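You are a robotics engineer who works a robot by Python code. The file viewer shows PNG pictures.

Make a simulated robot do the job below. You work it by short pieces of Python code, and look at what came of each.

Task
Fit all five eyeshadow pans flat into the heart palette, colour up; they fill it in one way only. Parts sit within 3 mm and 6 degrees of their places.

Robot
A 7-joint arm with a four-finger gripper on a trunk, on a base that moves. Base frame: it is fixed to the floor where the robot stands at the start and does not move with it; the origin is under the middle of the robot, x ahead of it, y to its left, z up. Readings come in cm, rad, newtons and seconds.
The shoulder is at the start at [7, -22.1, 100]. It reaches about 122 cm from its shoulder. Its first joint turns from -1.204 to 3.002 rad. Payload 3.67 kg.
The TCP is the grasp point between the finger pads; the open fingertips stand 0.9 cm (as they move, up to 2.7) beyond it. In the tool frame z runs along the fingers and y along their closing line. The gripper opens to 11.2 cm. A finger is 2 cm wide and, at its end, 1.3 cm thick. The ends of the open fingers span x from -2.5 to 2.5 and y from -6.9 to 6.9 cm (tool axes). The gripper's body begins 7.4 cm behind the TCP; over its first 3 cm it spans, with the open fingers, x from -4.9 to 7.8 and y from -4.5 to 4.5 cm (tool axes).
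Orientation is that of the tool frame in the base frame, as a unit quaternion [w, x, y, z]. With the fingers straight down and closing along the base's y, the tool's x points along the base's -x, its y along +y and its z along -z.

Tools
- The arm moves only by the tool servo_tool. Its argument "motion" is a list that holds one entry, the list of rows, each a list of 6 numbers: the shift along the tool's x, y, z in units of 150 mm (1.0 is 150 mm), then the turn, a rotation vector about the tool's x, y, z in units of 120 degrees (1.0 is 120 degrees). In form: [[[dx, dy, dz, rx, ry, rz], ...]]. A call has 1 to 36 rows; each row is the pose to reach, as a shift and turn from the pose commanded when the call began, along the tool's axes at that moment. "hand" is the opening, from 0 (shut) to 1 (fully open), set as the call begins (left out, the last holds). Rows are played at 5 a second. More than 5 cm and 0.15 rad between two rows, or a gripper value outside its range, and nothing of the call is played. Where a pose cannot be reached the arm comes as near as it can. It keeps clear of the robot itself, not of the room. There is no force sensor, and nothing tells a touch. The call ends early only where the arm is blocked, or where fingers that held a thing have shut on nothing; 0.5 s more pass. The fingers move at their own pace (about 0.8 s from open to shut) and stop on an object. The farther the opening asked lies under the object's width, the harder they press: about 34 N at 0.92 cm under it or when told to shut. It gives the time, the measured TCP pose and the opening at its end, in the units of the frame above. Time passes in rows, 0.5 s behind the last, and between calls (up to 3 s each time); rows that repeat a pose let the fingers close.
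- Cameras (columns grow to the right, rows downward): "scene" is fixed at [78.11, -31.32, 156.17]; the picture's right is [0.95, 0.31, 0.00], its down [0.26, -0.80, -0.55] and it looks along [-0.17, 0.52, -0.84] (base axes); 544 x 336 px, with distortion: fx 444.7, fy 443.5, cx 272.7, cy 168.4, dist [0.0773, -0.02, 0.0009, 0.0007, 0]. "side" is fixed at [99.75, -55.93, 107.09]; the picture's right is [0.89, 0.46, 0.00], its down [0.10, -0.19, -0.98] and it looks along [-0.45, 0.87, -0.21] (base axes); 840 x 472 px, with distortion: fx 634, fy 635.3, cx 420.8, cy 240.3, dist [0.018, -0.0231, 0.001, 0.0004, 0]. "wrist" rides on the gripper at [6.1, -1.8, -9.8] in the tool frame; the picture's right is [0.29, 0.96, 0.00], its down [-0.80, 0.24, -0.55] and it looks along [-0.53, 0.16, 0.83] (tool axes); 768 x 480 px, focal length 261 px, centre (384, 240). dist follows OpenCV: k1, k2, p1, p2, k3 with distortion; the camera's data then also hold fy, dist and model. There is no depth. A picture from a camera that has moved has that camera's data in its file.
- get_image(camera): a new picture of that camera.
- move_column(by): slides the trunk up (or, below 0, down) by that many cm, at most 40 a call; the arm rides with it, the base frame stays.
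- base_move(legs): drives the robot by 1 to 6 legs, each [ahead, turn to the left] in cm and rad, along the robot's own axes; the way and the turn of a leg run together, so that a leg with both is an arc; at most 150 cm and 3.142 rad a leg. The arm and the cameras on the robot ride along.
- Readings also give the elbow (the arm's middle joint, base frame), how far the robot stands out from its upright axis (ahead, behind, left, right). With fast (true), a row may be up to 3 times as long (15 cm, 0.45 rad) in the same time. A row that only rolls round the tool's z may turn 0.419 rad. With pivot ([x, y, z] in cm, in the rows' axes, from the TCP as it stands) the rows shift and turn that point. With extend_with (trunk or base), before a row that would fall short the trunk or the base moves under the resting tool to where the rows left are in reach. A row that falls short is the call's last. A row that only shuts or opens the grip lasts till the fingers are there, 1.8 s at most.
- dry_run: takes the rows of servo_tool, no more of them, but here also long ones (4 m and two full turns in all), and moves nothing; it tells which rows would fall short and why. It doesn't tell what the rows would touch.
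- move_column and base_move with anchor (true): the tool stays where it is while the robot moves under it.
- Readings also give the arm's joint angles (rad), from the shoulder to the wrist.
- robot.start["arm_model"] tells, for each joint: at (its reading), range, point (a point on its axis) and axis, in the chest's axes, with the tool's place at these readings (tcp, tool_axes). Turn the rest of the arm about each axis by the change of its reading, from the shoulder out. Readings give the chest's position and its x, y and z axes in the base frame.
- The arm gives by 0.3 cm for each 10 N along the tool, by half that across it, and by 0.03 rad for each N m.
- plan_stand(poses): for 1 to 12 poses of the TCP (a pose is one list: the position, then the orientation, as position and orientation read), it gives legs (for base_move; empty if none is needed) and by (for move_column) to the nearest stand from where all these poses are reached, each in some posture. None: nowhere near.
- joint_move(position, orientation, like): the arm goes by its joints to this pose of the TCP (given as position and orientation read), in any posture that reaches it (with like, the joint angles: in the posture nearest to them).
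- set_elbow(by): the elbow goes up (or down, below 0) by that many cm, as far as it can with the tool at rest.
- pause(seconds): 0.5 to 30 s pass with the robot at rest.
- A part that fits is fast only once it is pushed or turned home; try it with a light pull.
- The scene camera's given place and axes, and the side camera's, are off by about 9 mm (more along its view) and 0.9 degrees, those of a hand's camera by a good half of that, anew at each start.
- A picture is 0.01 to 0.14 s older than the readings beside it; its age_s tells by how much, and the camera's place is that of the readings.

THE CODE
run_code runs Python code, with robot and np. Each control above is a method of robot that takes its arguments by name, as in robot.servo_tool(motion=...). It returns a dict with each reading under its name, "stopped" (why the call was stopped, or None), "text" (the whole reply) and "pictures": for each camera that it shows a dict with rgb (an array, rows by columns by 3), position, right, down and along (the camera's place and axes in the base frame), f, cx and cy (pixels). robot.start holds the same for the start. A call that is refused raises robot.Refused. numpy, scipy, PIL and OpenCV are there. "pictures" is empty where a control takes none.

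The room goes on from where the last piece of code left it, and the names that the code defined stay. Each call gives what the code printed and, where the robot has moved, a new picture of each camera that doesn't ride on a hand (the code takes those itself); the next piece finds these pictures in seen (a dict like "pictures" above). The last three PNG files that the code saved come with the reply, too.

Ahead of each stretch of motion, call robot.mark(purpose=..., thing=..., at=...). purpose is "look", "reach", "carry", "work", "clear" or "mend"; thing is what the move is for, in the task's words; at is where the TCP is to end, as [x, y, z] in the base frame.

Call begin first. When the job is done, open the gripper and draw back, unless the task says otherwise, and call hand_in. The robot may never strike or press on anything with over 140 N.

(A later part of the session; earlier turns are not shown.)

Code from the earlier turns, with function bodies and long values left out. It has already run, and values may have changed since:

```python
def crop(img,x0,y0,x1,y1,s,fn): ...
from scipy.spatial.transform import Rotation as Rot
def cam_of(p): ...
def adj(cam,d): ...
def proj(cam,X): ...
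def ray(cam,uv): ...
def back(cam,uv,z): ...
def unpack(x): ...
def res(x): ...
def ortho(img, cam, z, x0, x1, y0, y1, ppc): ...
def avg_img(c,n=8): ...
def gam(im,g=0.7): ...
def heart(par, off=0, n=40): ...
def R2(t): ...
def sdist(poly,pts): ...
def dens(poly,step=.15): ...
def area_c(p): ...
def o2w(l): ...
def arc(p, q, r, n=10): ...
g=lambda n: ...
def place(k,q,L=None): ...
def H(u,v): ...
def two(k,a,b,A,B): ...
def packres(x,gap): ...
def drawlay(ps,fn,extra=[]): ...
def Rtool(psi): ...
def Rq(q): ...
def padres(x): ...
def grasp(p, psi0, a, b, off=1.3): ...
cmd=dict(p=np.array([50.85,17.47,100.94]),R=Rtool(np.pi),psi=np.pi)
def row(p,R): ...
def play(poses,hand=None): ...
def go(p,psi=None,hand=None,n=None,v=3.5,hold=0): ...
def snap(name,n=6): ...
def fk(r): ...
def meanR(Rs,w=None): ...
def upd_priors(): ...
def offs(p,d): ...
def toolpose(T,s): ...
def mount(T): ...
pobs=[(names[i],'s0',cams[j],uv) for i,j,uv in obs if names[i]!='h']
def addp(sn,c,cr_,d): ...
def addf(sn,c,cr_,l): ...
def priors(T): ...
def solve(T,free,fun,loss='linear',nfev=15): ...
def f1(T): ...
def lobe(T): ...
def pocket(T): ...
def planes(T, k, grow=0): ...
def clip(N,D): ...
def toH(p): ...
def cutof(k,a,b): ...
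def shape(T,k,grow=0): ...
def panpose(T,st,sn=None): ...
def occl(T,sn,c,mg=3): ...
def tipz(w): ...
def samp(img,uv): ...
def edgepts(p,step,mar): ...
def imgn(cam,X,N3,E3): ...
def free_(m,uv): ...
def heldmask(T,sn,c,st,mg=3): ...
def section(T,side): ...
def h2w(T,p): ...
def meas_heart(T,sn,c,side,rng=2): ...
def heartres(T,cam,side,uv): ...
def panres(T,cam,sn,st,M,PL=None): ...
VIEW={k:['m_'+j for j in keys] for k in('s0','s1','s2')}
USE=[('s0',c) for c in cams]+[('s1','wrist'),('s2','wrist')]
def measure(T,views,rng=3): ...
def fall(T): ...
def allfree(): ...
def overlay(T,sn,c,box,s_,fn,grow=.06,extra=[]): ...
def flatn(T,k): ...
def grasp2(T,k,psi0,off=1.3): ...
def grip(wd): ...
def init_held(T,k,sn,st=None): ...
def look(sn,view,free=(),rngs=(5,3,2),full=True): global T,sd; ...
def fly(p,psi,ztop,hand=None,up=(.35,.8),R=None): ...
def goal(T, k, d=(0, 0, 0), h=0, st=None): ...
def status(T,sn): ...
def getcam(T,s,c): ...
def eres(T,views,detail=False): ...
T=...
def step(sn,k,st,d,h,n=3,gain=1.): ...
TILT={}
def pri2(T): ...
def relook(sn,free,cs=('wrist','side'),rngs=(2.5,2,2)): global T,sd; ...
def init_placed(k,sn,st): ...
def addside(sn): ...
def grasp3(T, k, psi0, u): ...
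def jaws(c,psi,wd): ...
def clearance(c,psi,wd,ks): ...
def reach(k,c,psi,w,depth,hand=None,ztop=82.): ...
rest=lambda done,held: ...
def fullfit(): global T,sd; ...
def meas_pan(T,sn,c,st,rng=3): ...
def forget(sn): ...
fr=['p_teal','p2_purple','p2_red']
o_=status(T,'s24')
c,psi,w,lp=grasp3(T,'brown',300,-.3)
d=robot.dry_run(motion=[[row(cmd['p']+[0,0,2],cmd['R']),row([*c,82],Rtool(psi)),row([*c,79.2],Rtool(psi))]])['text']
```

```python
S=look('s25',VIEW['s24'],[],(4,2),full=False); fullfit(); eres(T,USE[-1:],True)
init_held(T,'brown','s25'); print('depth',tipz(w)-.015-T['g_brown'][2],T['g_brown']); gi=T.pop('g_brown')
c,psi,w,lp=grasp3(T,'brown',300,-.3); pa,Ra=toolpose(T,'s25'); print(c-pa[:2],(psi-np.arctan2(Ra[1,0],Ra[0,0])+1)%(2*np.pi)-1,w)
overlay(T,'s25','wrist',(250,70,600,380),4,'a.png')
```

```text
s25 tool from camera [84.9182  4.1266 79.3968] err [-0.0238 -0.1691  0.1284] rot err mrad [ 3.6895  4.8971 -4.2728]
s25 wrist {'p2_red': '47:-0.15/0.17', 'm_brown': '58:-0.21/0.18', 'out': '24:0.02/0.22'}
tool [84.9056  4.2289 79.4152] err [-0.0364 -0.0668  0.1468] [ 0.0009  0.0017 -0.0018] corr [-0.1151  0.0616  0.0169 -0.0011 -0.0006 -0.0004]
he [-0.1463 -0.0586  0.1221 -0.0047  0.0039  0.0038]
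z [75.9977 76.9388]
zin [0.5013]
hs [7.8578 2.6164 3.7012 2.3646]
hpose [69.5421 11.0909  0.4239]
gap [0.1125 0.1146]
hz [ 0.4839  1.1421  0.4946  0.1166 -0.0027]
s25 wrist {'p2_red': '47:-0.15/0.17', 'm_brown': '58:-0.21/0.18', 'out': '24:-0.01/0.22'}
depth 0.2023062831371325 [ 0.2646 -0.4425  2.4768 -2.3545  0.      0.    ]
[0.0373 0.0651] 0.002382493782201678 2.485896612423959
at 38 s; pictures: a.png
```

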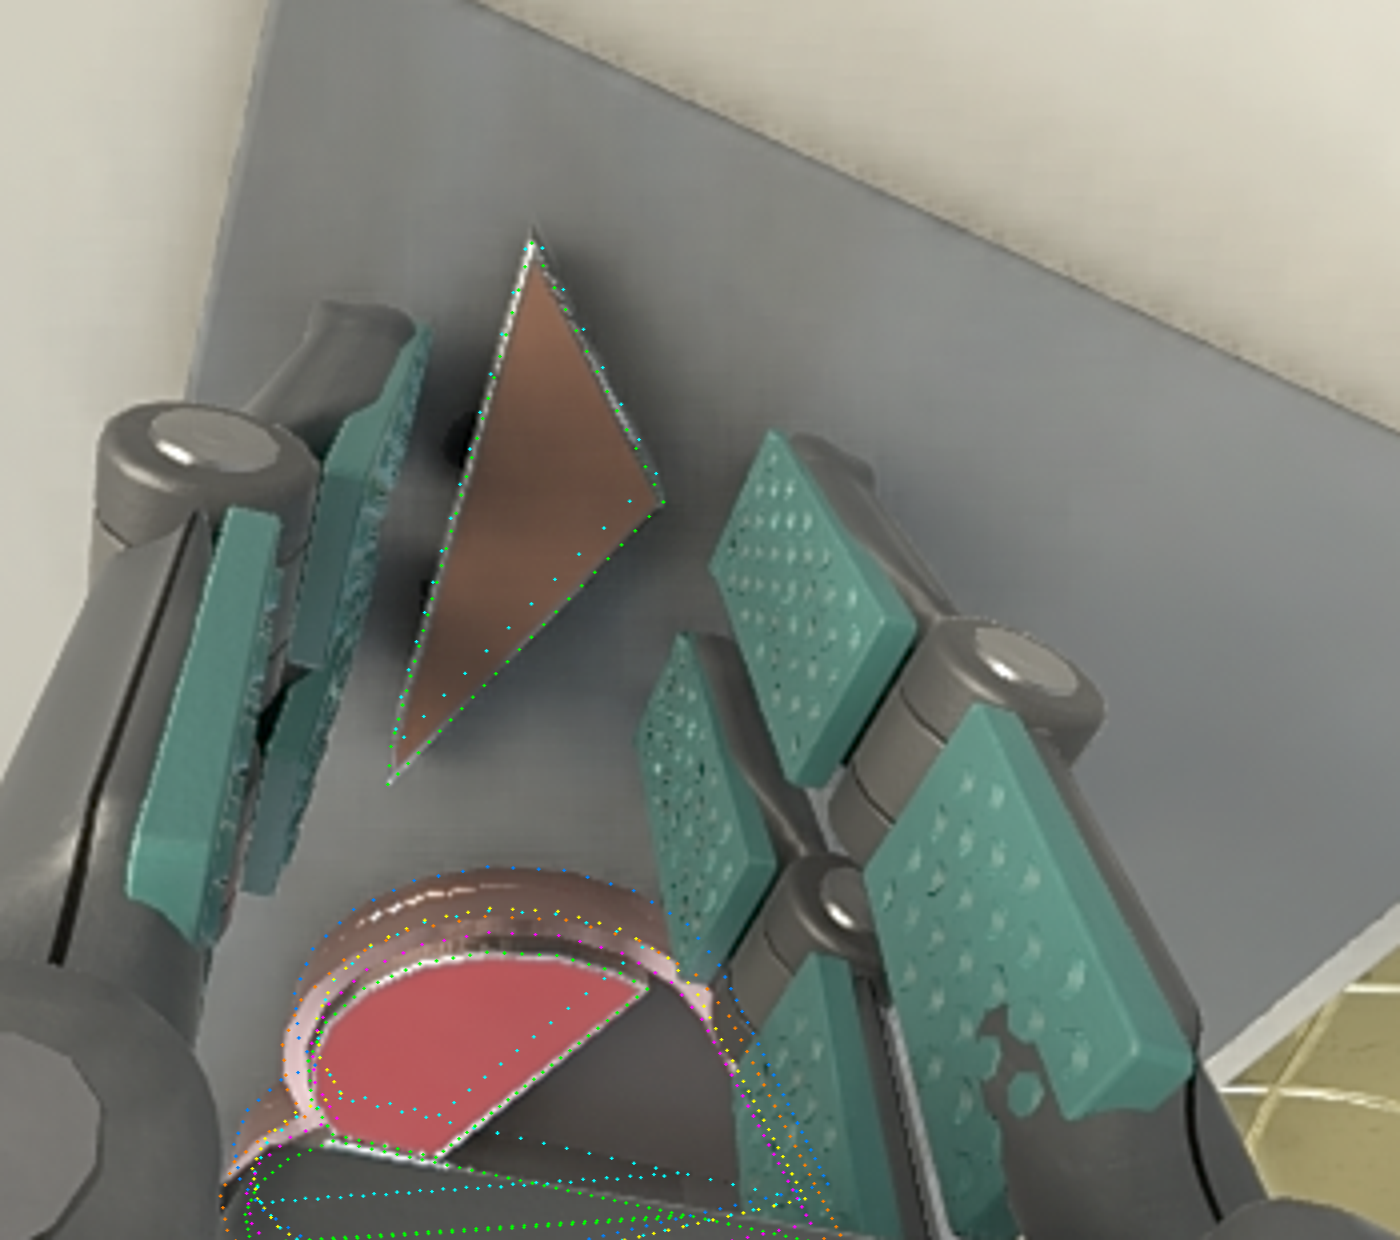

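```python
r=go(cmd['p']+[.02,.03,-.14],n=1)
S=look('s26',VIEW['s24'],[],(4,2),full=False)
init_held(T,'brown','s26'); dep=tipz(w)-.015-T['g_brown'][2]; print('depth',dep,T['g_brown'])
if .28<dep<.44:
    r=grip(w-.6)
    S=look('s27',['g_brown']+fr+['m_yellow'],['g_brown'],(4,2,2),full=False); relook('s27',['g_brown'],rngs=(1.5,1.5))
    overlay(T,'s27','wrist',(280,100,500,320),6,'a.png'); overlay(T,'s27','side',(510,345,630,435),10,'b.png')
```

```text
t 38.7 stopped None pos [84.95, 4.29, 79.28] err [-0.012  -0.0357  0.1516] rot err [ 0.0037  0.0024 -0.002 ] grip 4.17 j [1.859, 0.267, 1.141, 1.361, -1.21, -1.3, -1.094]
s26 tool from camera [84.9817  4.2916 79.1475] err [ 0.0198 -0.0341  0.0191] rot err mrad [ 3.7861  4.9686 -2.9791]
s26 wrist {'p2_red': '47:-0.16/0.16', 'm_brown': '58:-0.23/0.20', 'out': '25:0.02/0.22'}
tool [84.8961  4.301  79.2628] err [-0.0659 -0.0247  0.1344] [ 0.0019  0.0023 -0.0023] corr [-0.0928  0.0279  0.0693 -0.001  -0.0005 -0.0003]
depth 0.356382793052477 [ 0.3328 -0.4166  2.3227 -2.3538  0.      0.    ]
t 39.6 stopped None pos [84.97, 4.28, 79.25] err [ 0.008  -0.0457  0.1216] rot err [ 0.0037  0.0024 -0.002 ] grip 2.53 j [1.859, 0.267, 1.141, 1.36, -1.21, -1.3, -1.096]
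s27 tool from camera [85.      4.2747 79.1198] err [ 0.038  -0.0509 -0.0086] rot err mrad [ 4.0638  5.1956 -3.0824]
s27 wrist {'g_brown': '26:-0.01/0.10', 'p2_red': '41:-0.09/0.09', 'out': '7:0.34/0.19'}
tool [84.9901  4.2318 79.2898] err [ 0.0281 -0.0939  0.1614] [ 0.0035  0.0033 -0.0012] corr [-0.0255 -0.0236  0.1041  0.0005  0.0008  0.0003]
g_brown [ 0.2592 -0.3713  2.3155 -2.3454  0.0003 -0.0018] [0.0409 0.0271 0.1    0.0037 0.0119 0.0092]
s27 wrist {'g_brown': '26:-0.03/0.14', 'p2_red': '39:-0.07/0.11', 'out': '8:0.16/0.17'}
s27 side {'g_brown': '20:0.05/0.24', 'p_teal': '37:-0.11/0.17', 'p2_purple': '80:-0.03/0.25', 'p2_red': '32:0.03/0.12', 'm_yellow': '66:0.07/0.21', 'in': '11:-0.01/0.11', 'out': '8:0.08/0.18'}
g_brown [ 0.2943 -0.3789  2.2633 -2.3377 -0.0195  0.0092] [0.0147 0.0094 0.0252 0.003  0.0171 0.0051]
at 40 s; pictures: scene, side, a.png, b.png
```

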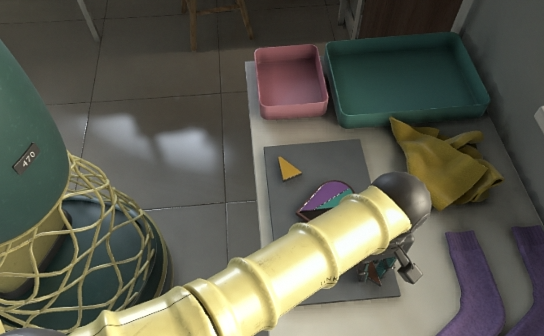

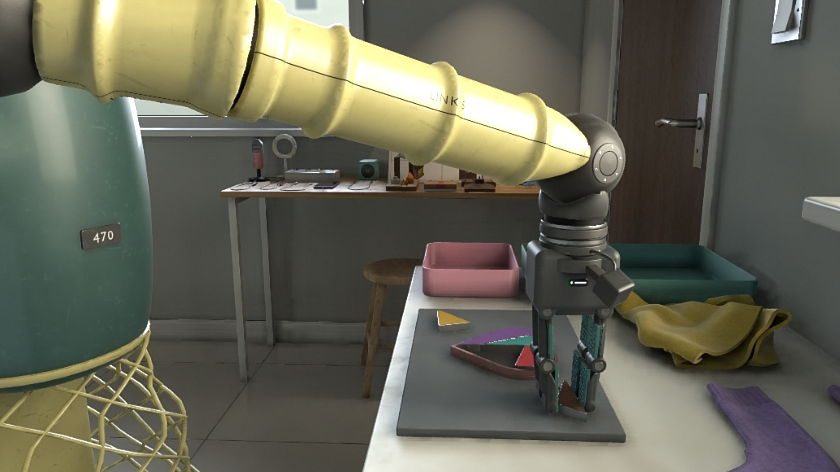

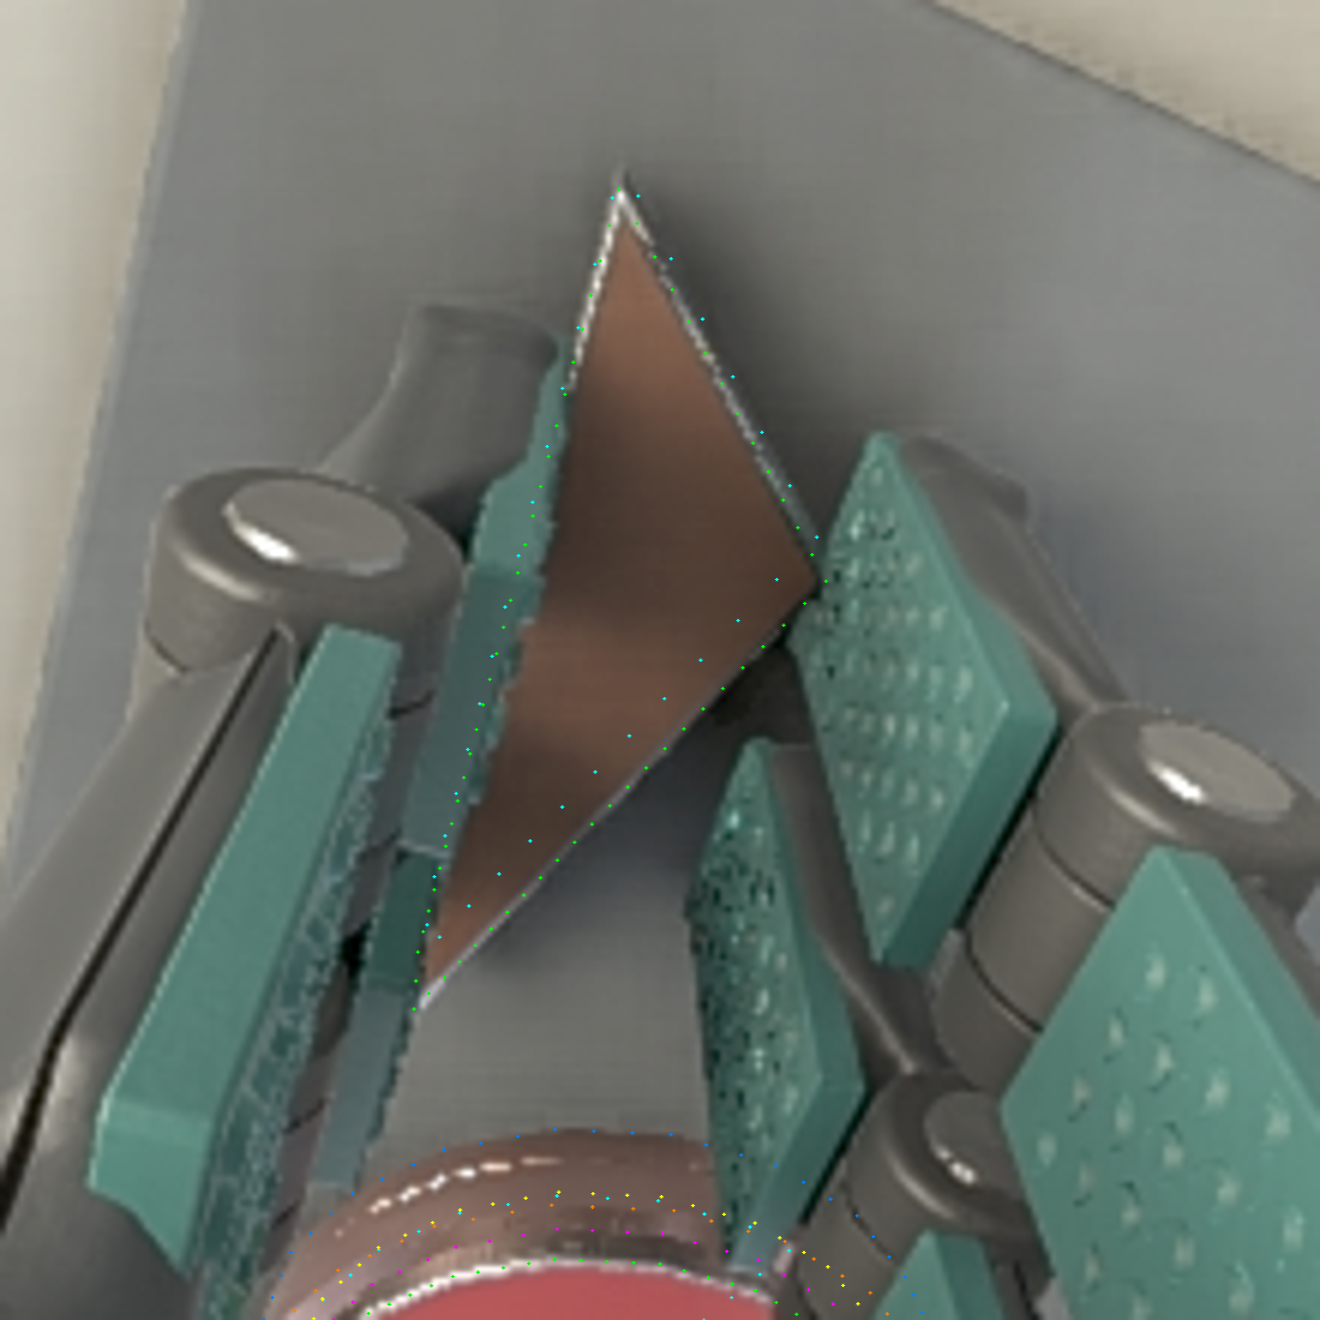

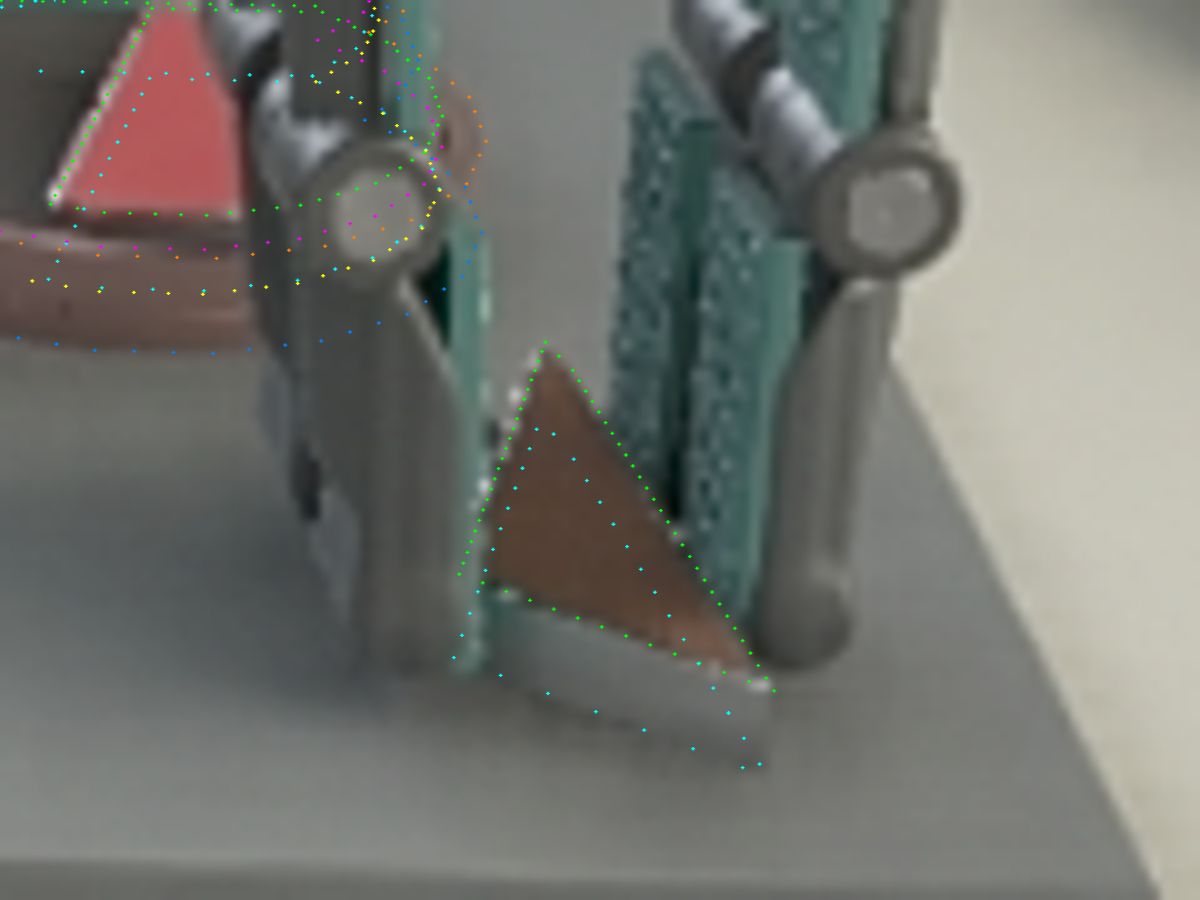

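```python
GP={}
def pri2(T):
    r=[(T['hz'][3:]-[.12,.05])/.05,(T['zin']-T['hz'][0])/.04,T['pb'].ravel()/.2,T['pp'].ravel()/.5]
    r+=[(T[k][2:]-GP[k][0])/GP[k][1] if k in GP else T[k][4:]/TILT.get(k,.012) for k in T if k[0]=='g' and '_' in k]
    r+=[(proj(getcam(T,sn,c),np.r_[T['pt_'+n],T['z'][0]-.04])-uv)/.7 for n,sn,c,uv in pobs if n[0]=='m']
    return r
def onmat(k,sn):
    st='m2_'+k; T[st]=T['m_'+k].copy(); VIEW[sn]=[st]+VIEW[sn][1:]; relook(sn,[st],cs=('wrist',),rngs=(3,1.5,1.5))
    p,R=toolpose(T,sn); pp,Rp=panpose(T,st); M=np.diag([1,-1,-1.])@R.T@Rp; th=np.arctan2(M[1,0],M[0,0])
    tl=Rot.from_matrix(R.T@Rp@Rot.from_rotvec([0,0,-th]).as_matrix()@np.diag([1,-1,-1.])).as_rotvec()
    T['g_'+k]=np.r_[R.T@(pp-p),th,tl[:2]]; GP['g_'+k]=(T['g_'+k][2:].copy(),np.array([.03,.005,.006,.006])); print(T['g_'+k])
onmat('brown','s27')
p,psi,_,_=goal(T,'brown',np.array([.25,-.06,0]),1.3); print(p,np.degrees(psi))
pe=goal(T,'brown',np.zeros(3),.48)[0]
robot.mark(purpose='carry',thing='brown eyeshadow pan',at=[float(v) for v in pe])
r=fly(p,psi,82.4)
```

```text
s27 wrist {'m2_brown': '26:-0.01/0.12', 'p2_red': '40:-0.05/0.08', 'out': '7:0.30/0.15'}
m2_brown [85.4056  4.2125  2.8761] [0.0142 0.0167 0.003 ]
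[ 0.2516 -0.3605  2.3359 -2.3445  0.001   0.0045]
[73.8503 10.9641 81.076 ] 158.6201278568065
t 44.3 stopped None pos [73.84, 10.98, 81.15] err [-0.0103  0.0159  0.074 ] rot err [-0.0016  0.0023  0.0011] grip 2.53 j [2.15, 0.108, 0.857, 1.607, -0.906, -1.023, 1.457]
at 44 s; pictures: scene, side
```

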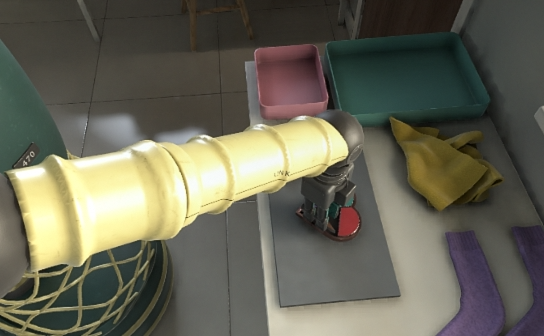

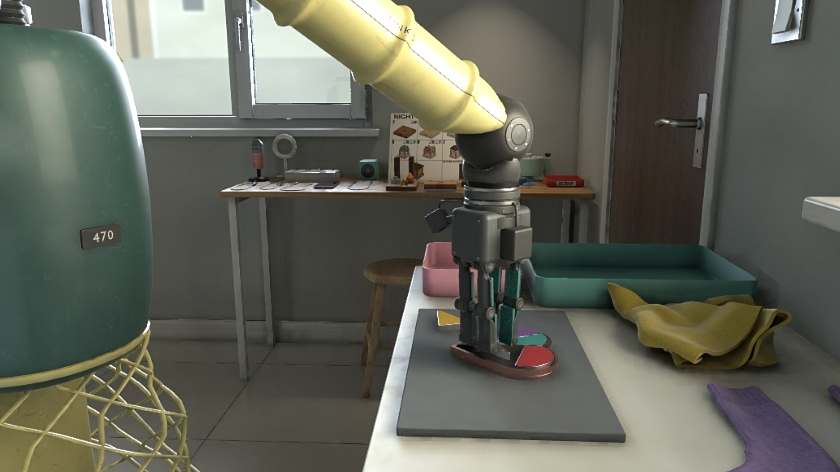

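```python
S=look('s28',['g_brown']+fr+['m_yellow'],['g_brown'],(3,2),full=False); relook('s28',['g_brown']+fr,rngs=(1.5,1.5)); addside('s28')
fullfit(); eres(T,USE[-2:],True); status(T,'s28')
overlay(T,'s28','wrist',(250,50,680,400),3,'a.png'); overlay(T,'s28','side',(435,300,575,390),10,'b.png')
```

```text
s28 tool from camera [73.8391 10.8571 81.0114] err [-0.0112 -0.107  -0.0645] rot err mrad [-0.9169  1.0746 -1.3272]
s28 wrist {'g_brown': '26:-0.01/0.13', 'p_teal': '8:-0.59/0.10', 'p2_purple': '68:0.06/0.17', 'p2_red': '25:-0.11/0.15', 'm_yellow': '10:0.14/0.08', 'out': '41:-0.22/0.77'}
tool [73.9036 10.8624 81.1094] err [ 0.0533 -0.1016  0.0334] [0.0002 0.0061 0.0031] corr [ 0.0882 -0.0487 -0.008   0.0017  0.0041  0.0009]
g_brown [ 0.2535 -0.3567  2.3283 -2.343  -0.0002  0.0065] [0.0111 0.0075 0.0277 0.0023 0.006  0.0057]
s28 wrist {'g_brown': '26:-0.02/0.13', 'p_teal': '8:-0.12/0.17', 'p2_purple': '67:0.03/0.11', 'p2_red': '25:-0.03/0.09', 'm_yellow': '10:-0.09/0.08', 'out': '35:0.15/0.59'}
s28 side {'g_brown': '2:-0.26/0.17', 'p_teal': '37:-0.19/0.27', 'p2_purple': '19:-0.15/0.18', 'p2_red': '51:-0.02/0.13', 'm_yellow': '49:0.02/0.12', 'out': '33:-0.11/0.37'}
g_brown [ 0.2672 -0.3621  2.292  -2.3429  0.0007  0.0035] [0.0117 0.0075 0.031  0.0023 0.0059 0.0055]
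p_teal [76.514  16.0715  0.4049] [0.0197 0.0184 0.0095]
p2_purple [73.4629 16.5336  0.4292] [0.0064 0.0075 0.001 ]
p2_red [79.2365 11.9892  0.4203] [0.0069 0.013  0.0037]
he [-0.1463 -0.0584  0.1225 -0.0047  0.0039  0.0038]
z [75.9985 76.939 ]
zin [0.5005]
hs [7.858  2.6164 3.7013 2.3642]
hpose [69.5419 11.0916  0.4239]
gap [0.1124 0.1147]
hz [ 0.4841  1.1429  0.4941  0.1168 -0.002 ]
s28 wrist {'g_brown': '26:-0.02/0.13', 'p_teal': '8:-0.06/0.08', 'p2_purple': '67:0.17/0.18', 'p2_red': '25:0.09/0.20', 'm_yellow': '10:0.16/0.14', 'out': '35:-0.02/0.60'}
s28 side {'g_brown': '2:-0.27/0.17', 'p_teal': '37:-0.19/0.30', 'p2_purple': '19:-0.20/0.21', 'p2_red': '51:-0.02/0.16'}
g_brown offset mm [ 2.1375 -1.332 ] deg 0.20 height 1.37..1.41
p_teal offset mm [-0.1968  0.3286] deg 0.65 height 0.00..0.00
p2_purple offset mm [-0.4114  0.2079] deg 0.37 height 0.00..0.00
p2_red offset mm [0.4317 0.0131] deg -0.34 height 0.00..0.00
   brown wall gap mm 0.72 {'teal': 1.94, 'purple': 2.19, 'red': 6.61}
   teal wall gap mm 0.50 {'brown': 1.94, 'purple': 0.81, 'red': 1.16}
   purple wall gap mm -0.10 {'brown': 2.19, 'teal': 0.81, 'red': 27.17}
   red wall gap mm -0.08 {'brown': 6.61, 'teal': 1.16, 'purple': 27.17}
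at 44 s; pictures: a.png, b.png
```

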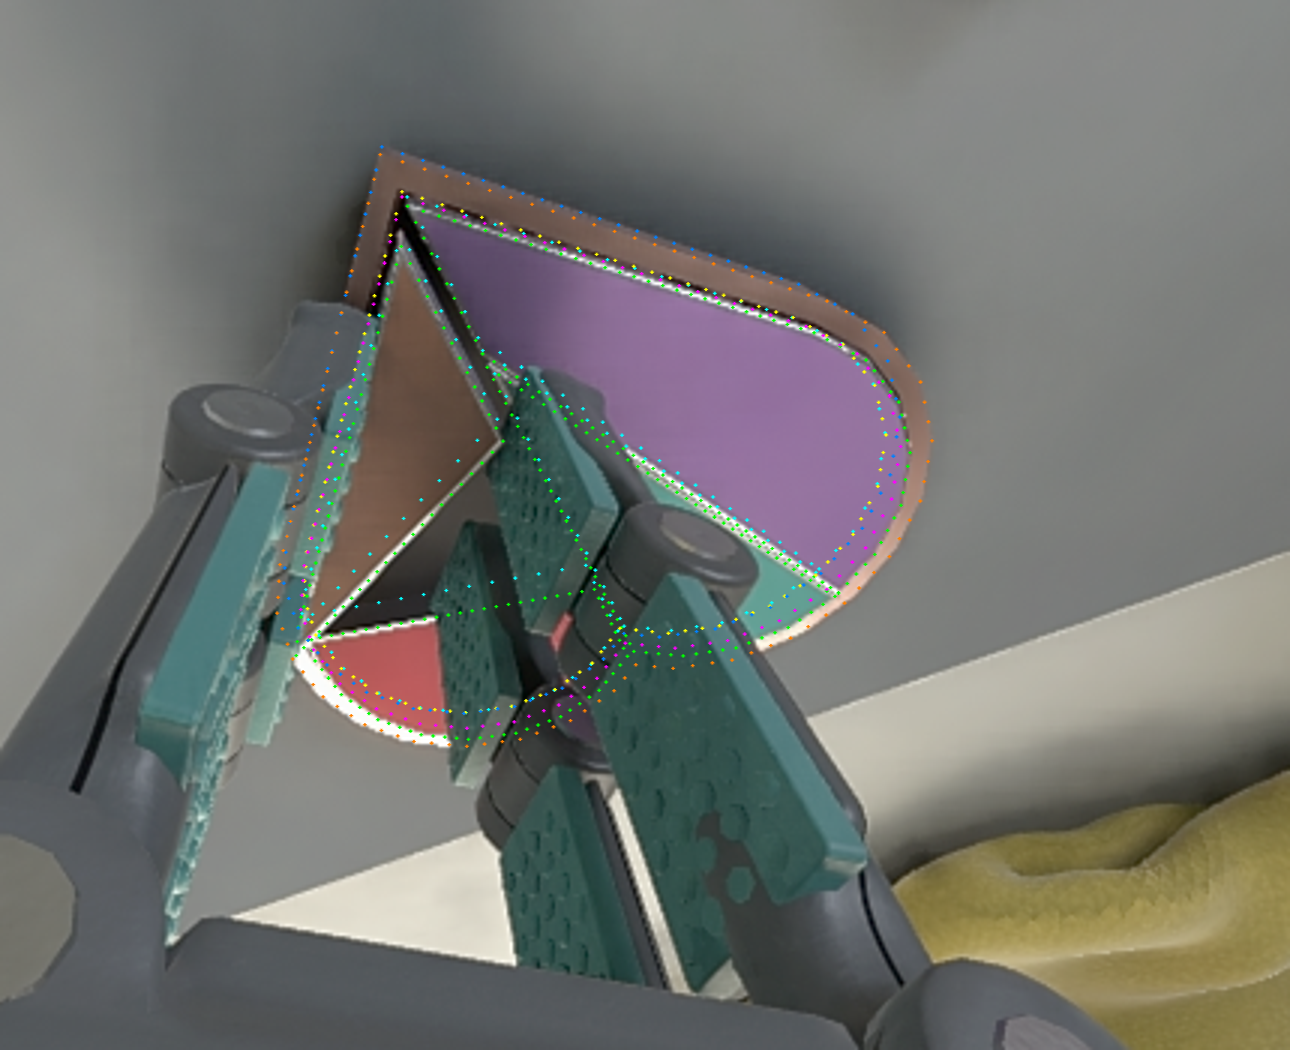

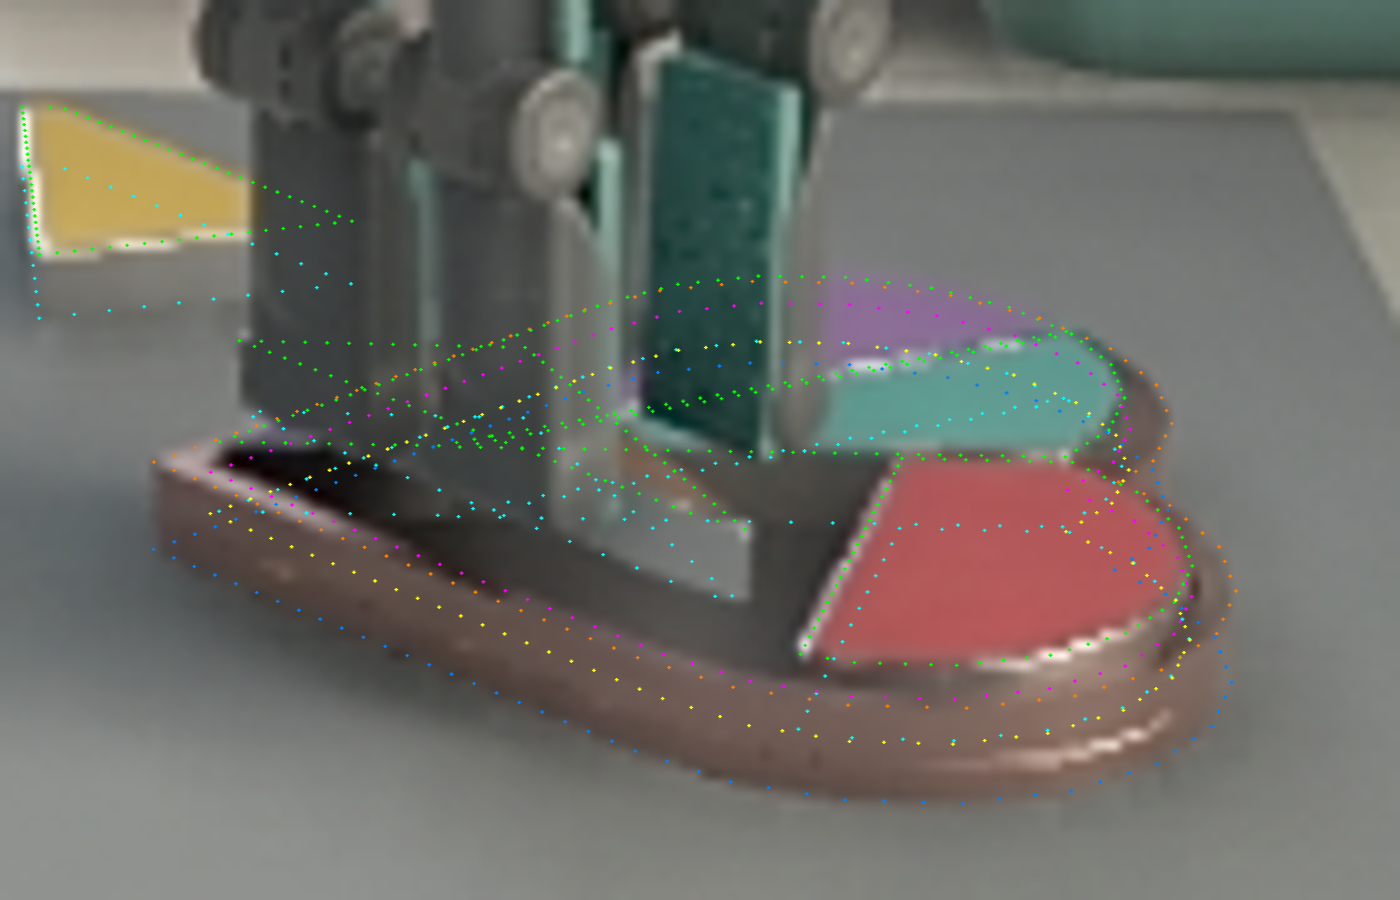

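```python
fr3=['p3_teal','p3_purple','p3_red']
for a,b in zip(fr,fr3):
    T[b]=T[a].copy()
    for sn in ['s25','s26','s27','s28']: VIEW[sn]=[b if v==a else v for v in VIEW[sn]]
vs=[(sn,c) for sn in ['s25','s26','s27','s28'] for c in('wrist','side')]
for it in range(2):
    measure(T,vs,1.5)
    for sn in ['s25','s28']: addside(sn)
    fre=fr3+fr+['g_brown','m2_brown']+['tool_'+sn for sn in ['s24','s25','s26','s27','s28']]
    vv=[v for v in USE if v[0] in ['s24','s25','s26','s27','s28']]
    T,sd,o=solve(T,fre,lambda U:np.concatenate([U[k]/[.04,.04,.04,.0015,.0015,.0015] for k in fre if k[0]=='t']+pri2(U)+eres(U,vv)),'soft_l1',15)
eres(T,vv,True); status(T,'s24'); status(T,'s28'); print(T['g_brown'],T['tool_s28'])
overlay(T,'s28','wrist',(335,90,570,305),6,'a.png'); overlay(T,'s25','side',(435,300,575,390),10,'b.png')
```

```text
s24 wrist {'p_teal': '83:0.04/0.15', 'p2_purple': '73:-0.01/0.10', 'p2_red': '30:-0.00/0.07', 'm_yellow': '69:-0.08/0.09', 'm_brown': '44:0.01/0.10', 'in': '29:0.07/0.40', 'out': '80:0.01/0.24'}
s24 side {'p_teal': '12:0.09/0.16', 'p2_purple': '40:0.00/0.21', 'p2_red': '29:0.02/0.16'}
s25 wrist {'p3_red': '47:-0.09/0.14', 'm_brown': '55:-0.12/0.15', 'out': '24:-0.19/0.22'}
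s26 wrist {'p3_red': '46:-0.09/0.13', 'm_brown': '56:-0.13/0.16', 'out': '25:-0.17/0.24'}
s27 wrist {'m2_brown': '26:-0.01/0.12', 'p3_red': '40:-0.03/0.08', 'out': '7:0.26/0.21'}
s28 wrist {'g_brown': '26:-0.03/0.13', 'p3_teal': '8:-0.03/0.05', 'p3_purple': '65:0.02/0.10', 'p3_red': '25:-0.04/0.10', 'm_yellow': '10:-0.07/0.07', 'out': '38:0.19/0.66'}
s28 side {'g_brown': '2:-0.30/0.17', 'p3_teal': '37:-0.21/0.28', 'p3_purple': '19:-0.12/0.17', 'p3_red': '52:-0.03/0.17'}
s25 side {'p3_teal': '27:-0.12/0.14', 'p3_purple': '71:-0.15/0.16', 'p3_red': '19:-0.07/0.18'}
p_teal offset mm [-0.1448  0.6643] deg 0.45 height 0.00..0.00
p2_purple offset mm [-0.1221  0.1383] deg 0.30 height 0.00..0.00
p2_red offset mm [ 0.4415 -0.0366] deg -0.32 height 0.00..0.00
   teal wall gap mm 0.24 {'purple': 0.41, 'red': 1.55}
   purple wall gap mm 0.14 {'teal': 0.41, 'red': 27.01}
   red wall gap mm -0.08 {'teal': 1.55, 'purple': 27.01}
g_brown offset mm [ 2.1256 -1.1507] deg 0.22 height 1.36..1.40
p3_teal offset mm [-0.4712  0.4723] deg 0.58 height 0.00..0.00
p3_purple offset mm [-0.5713  0.4127] deg 0.34 height 0.00..0.00
p3_red offset mm [0.4206 0.2075] deg -0.37 height 0.00..0.00
   brown wall gap mm 0.87 {'teal': 1.98, 'purple': 2.25, 'red': 6.58}
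   teal wall gap mm 0.63 {'brown': 1.98, 'purple': 0.83, 'red': 1.11}
   purple wall gap mm -0.35 {'brown': 2.25, 'teal': 0.83, 'red': 27.25}
   red wall gap mm -0.15 {'brown': 6.58, 'teal': 1.11, 'purple': 27.25}
[ 0.2706 -0.3645  2.2806 -2.3432  0.0009  0.0032] [ 0.0472 -0.0077 -0.0179 -0.0013  0.0004  0.0002]
at 44 s; pictures: a.png, b.png
```

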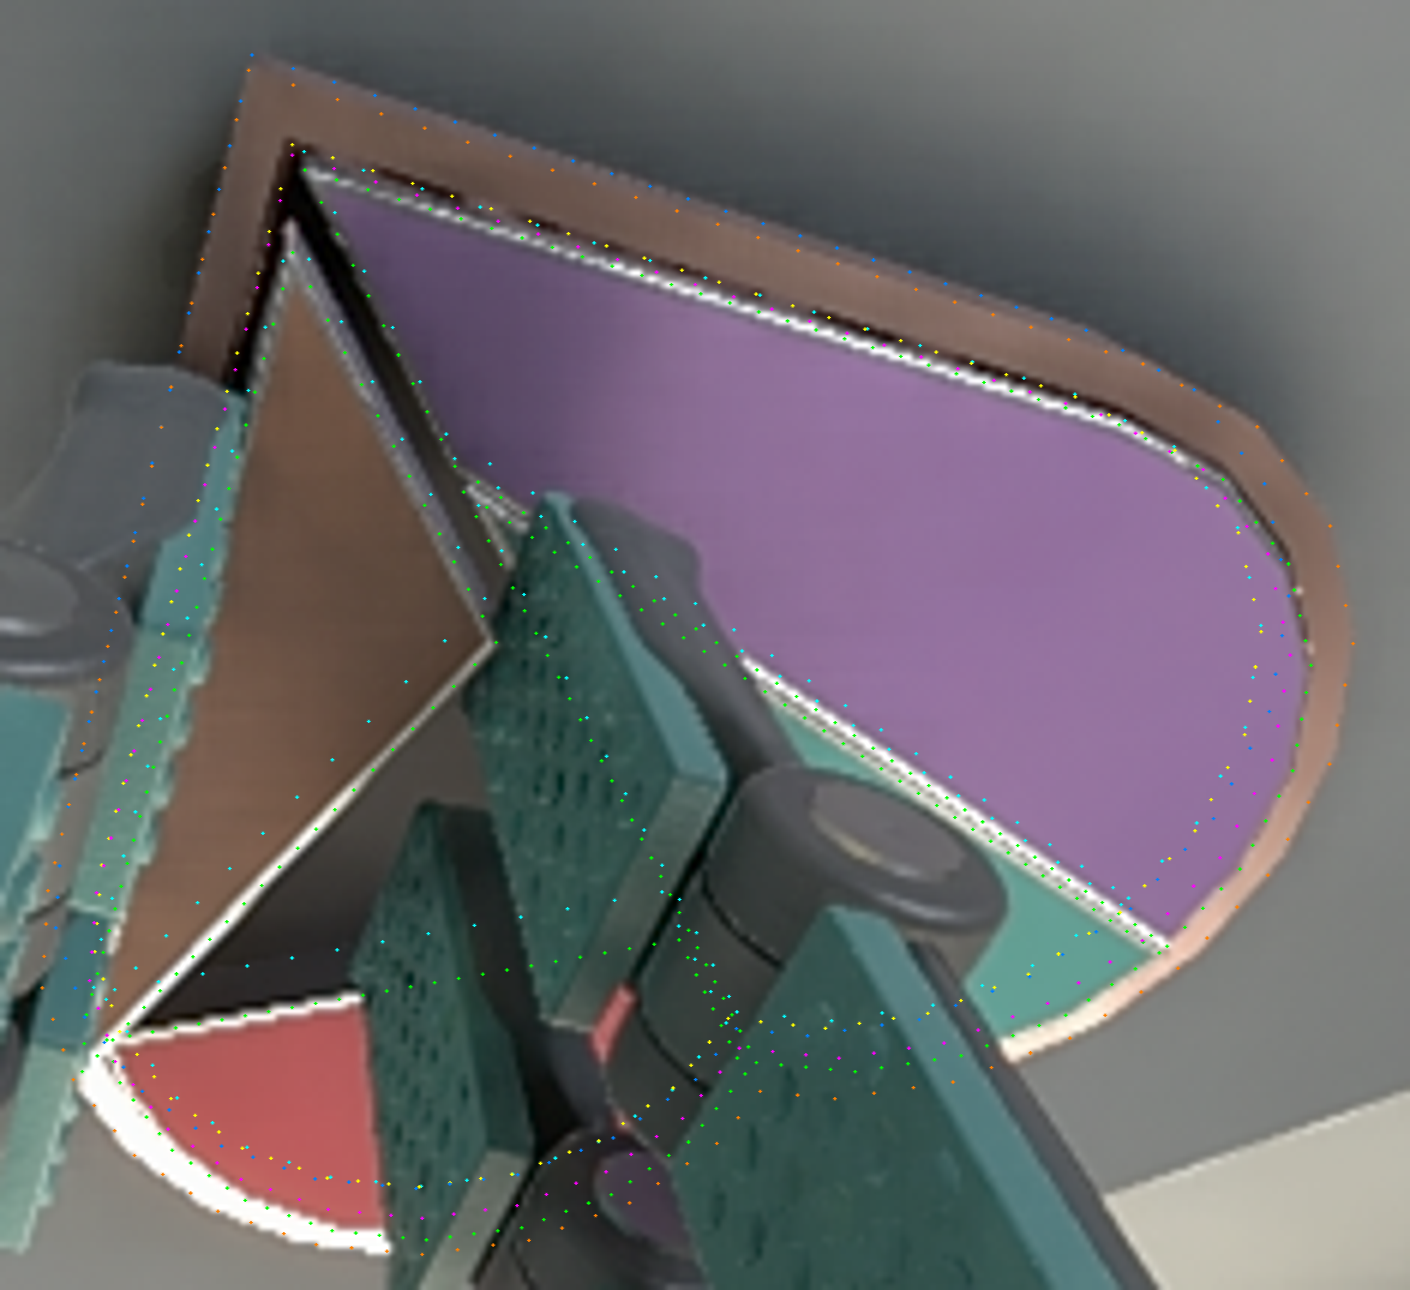

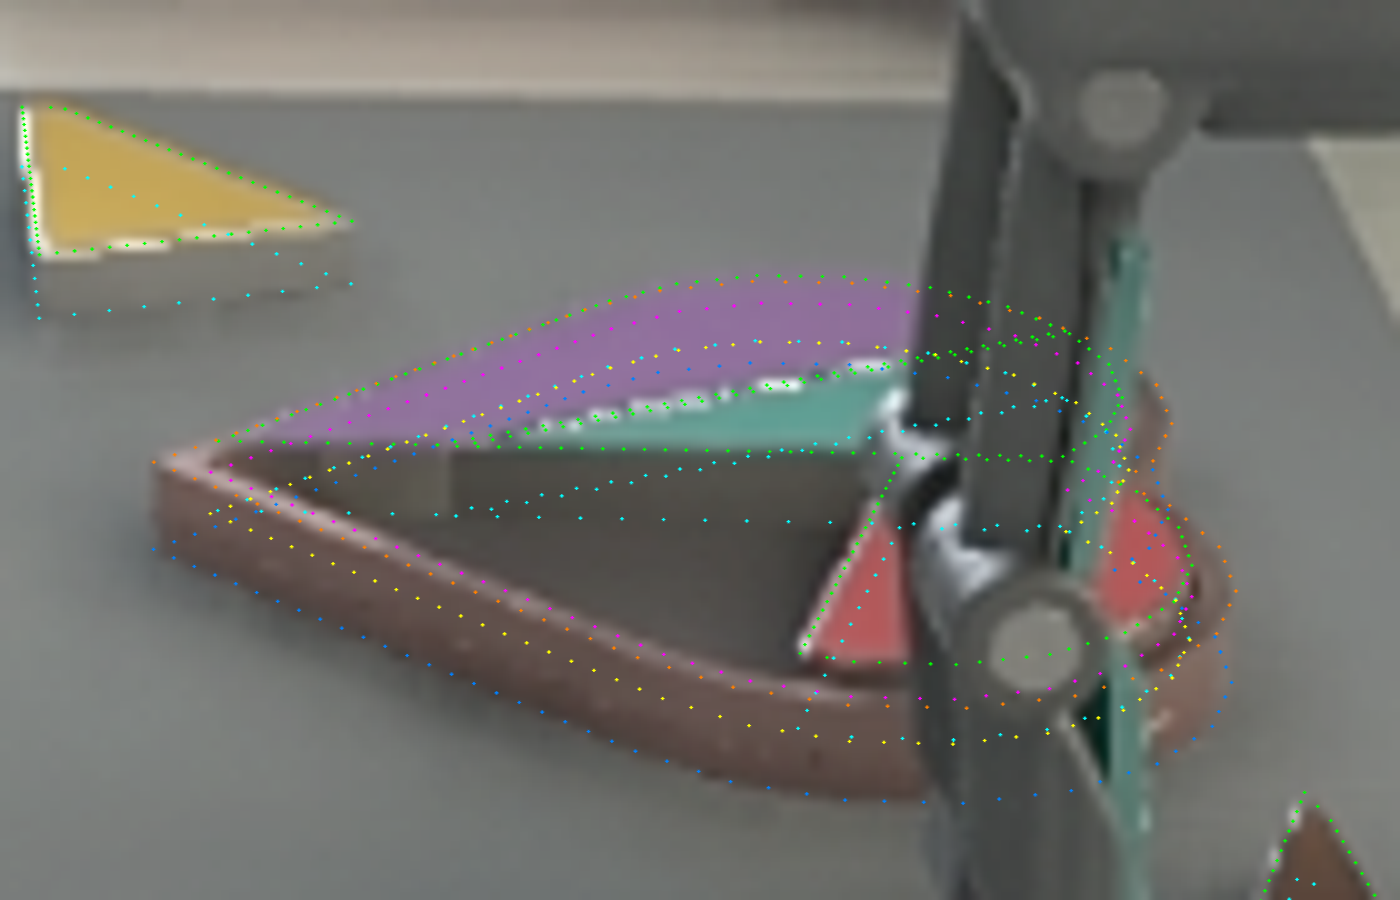

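```python
T['g_brown']=np.array([.258,-.362,2.315,-2.3435,.001,.004])
hh=80.26-T['g_brown'][2]-T['z'][1]-T['zin'][0]; print(hh)
r=step('s28','brown','g_brown',(.11,-.02,0.0),hh,n=3,gain=1)
```

```text
0.505512459705443
move [-0.1449  0.0464 -0.841 ] -0.0034393600141378045
t 45.5 stopped None pos [73.78, 11.0, 80.24] err [ 0.0745 -0.0105  0.0051] rot err [0.0004 0.002  0.0002] grip 2.53 j [2.145, 0.101, 0.848, 1.611, -0.908, -1.009, 1.47]
at 46 s; pictures: scene, side
```

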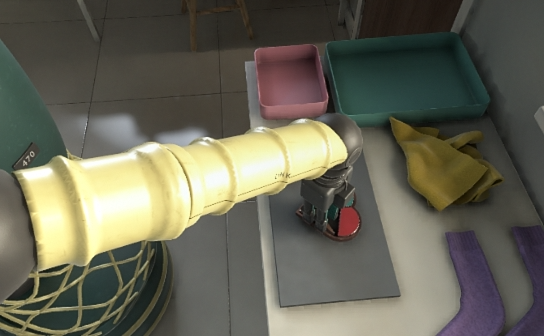

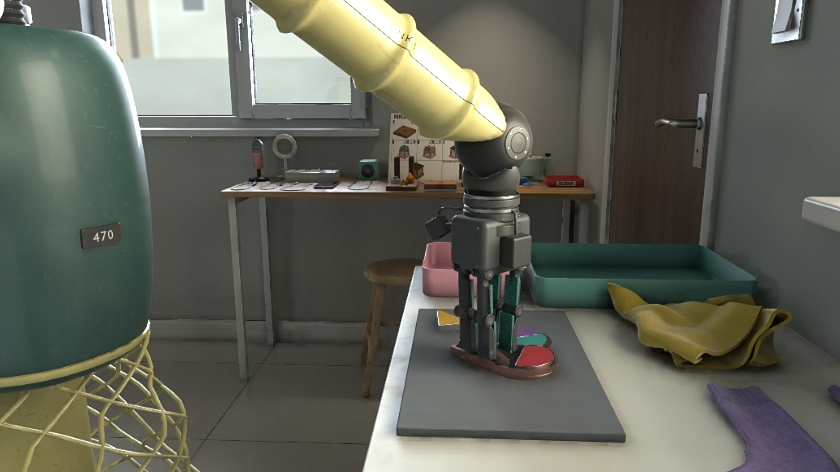

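```python
S=look('s29',VIEW['s28'],[],(3,1.5),full=False); o_=status(T,'s29')
print(np.c_[o_['brown'],-10*sdist(pocket(T),o_['brown'])])
overlay(T,'s29','wrist',(335,90,580,315),6,'a.png'); overlay(T,'s29','side',(435,300,575,390),10,'b.png')
```

```text
s29 tool from camera [73.7692 10.9043 80.2832] err [ 0.0637 -0.1061  0.0482] rot err mrad [-0.458   0.7681 -3.7505]
s29 wrist {'g_brown': '26:0.05/0.15', 'p3_teal': '8:-0.02/0.04', 'p3_purple': '67:-0.02/0.12', 'p3_red': '25:-0.03/0.09', 'm_yellow': '10:-0.06/0.05', 'out': '22:0.49/0.27'}
tool [73.7388 10.9898 80.2632] err [ 0.0333 -0.0206  0.0282] [-0.0016  0.002  -0.0017] corr [ 0.031   0.0251 -0.0167 -0.0001 -0.0002 -0.0006]
g_brown offset mm [1.4738 0.1288] deg -0.23 height 0.49..0.53
p3_teal offset mm [-0.4712  0.4723] deg 0.58 height 0.00..0.00
p3_purple offset mm [-0.5713  0.4127] deg 0.34 height 0.00..0.00
p3_red offset mm [0.4206 0.2075] deg -0.37 height 0.00..0.00
   brown wall gap mm 1.21 {'teal': 0.66, 'purple': 0.71, 'red': 7.79}
   teal wall gap mm 0.63 {'brown': 0.66, 'purple': 0.83, 'red': 1.11}
   purple wall gap mm -0.35 {'brown': 0.71, 'teal': 0.83, 'red': 27.25}
   red wall gap mm -0.15 {'brown': 7.79, 'teal': 1.11, 'purple': 27.25}
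[[ 3.7726 -0.0324 26.4288]
 [ 0.2551 -0.018   1.675 ]
 [ 5.3767 -5.1745  1.2378]
 [ 5.9833 -5.6262  1.2069]]
at 46 s; pictures: a.png, b.png
```

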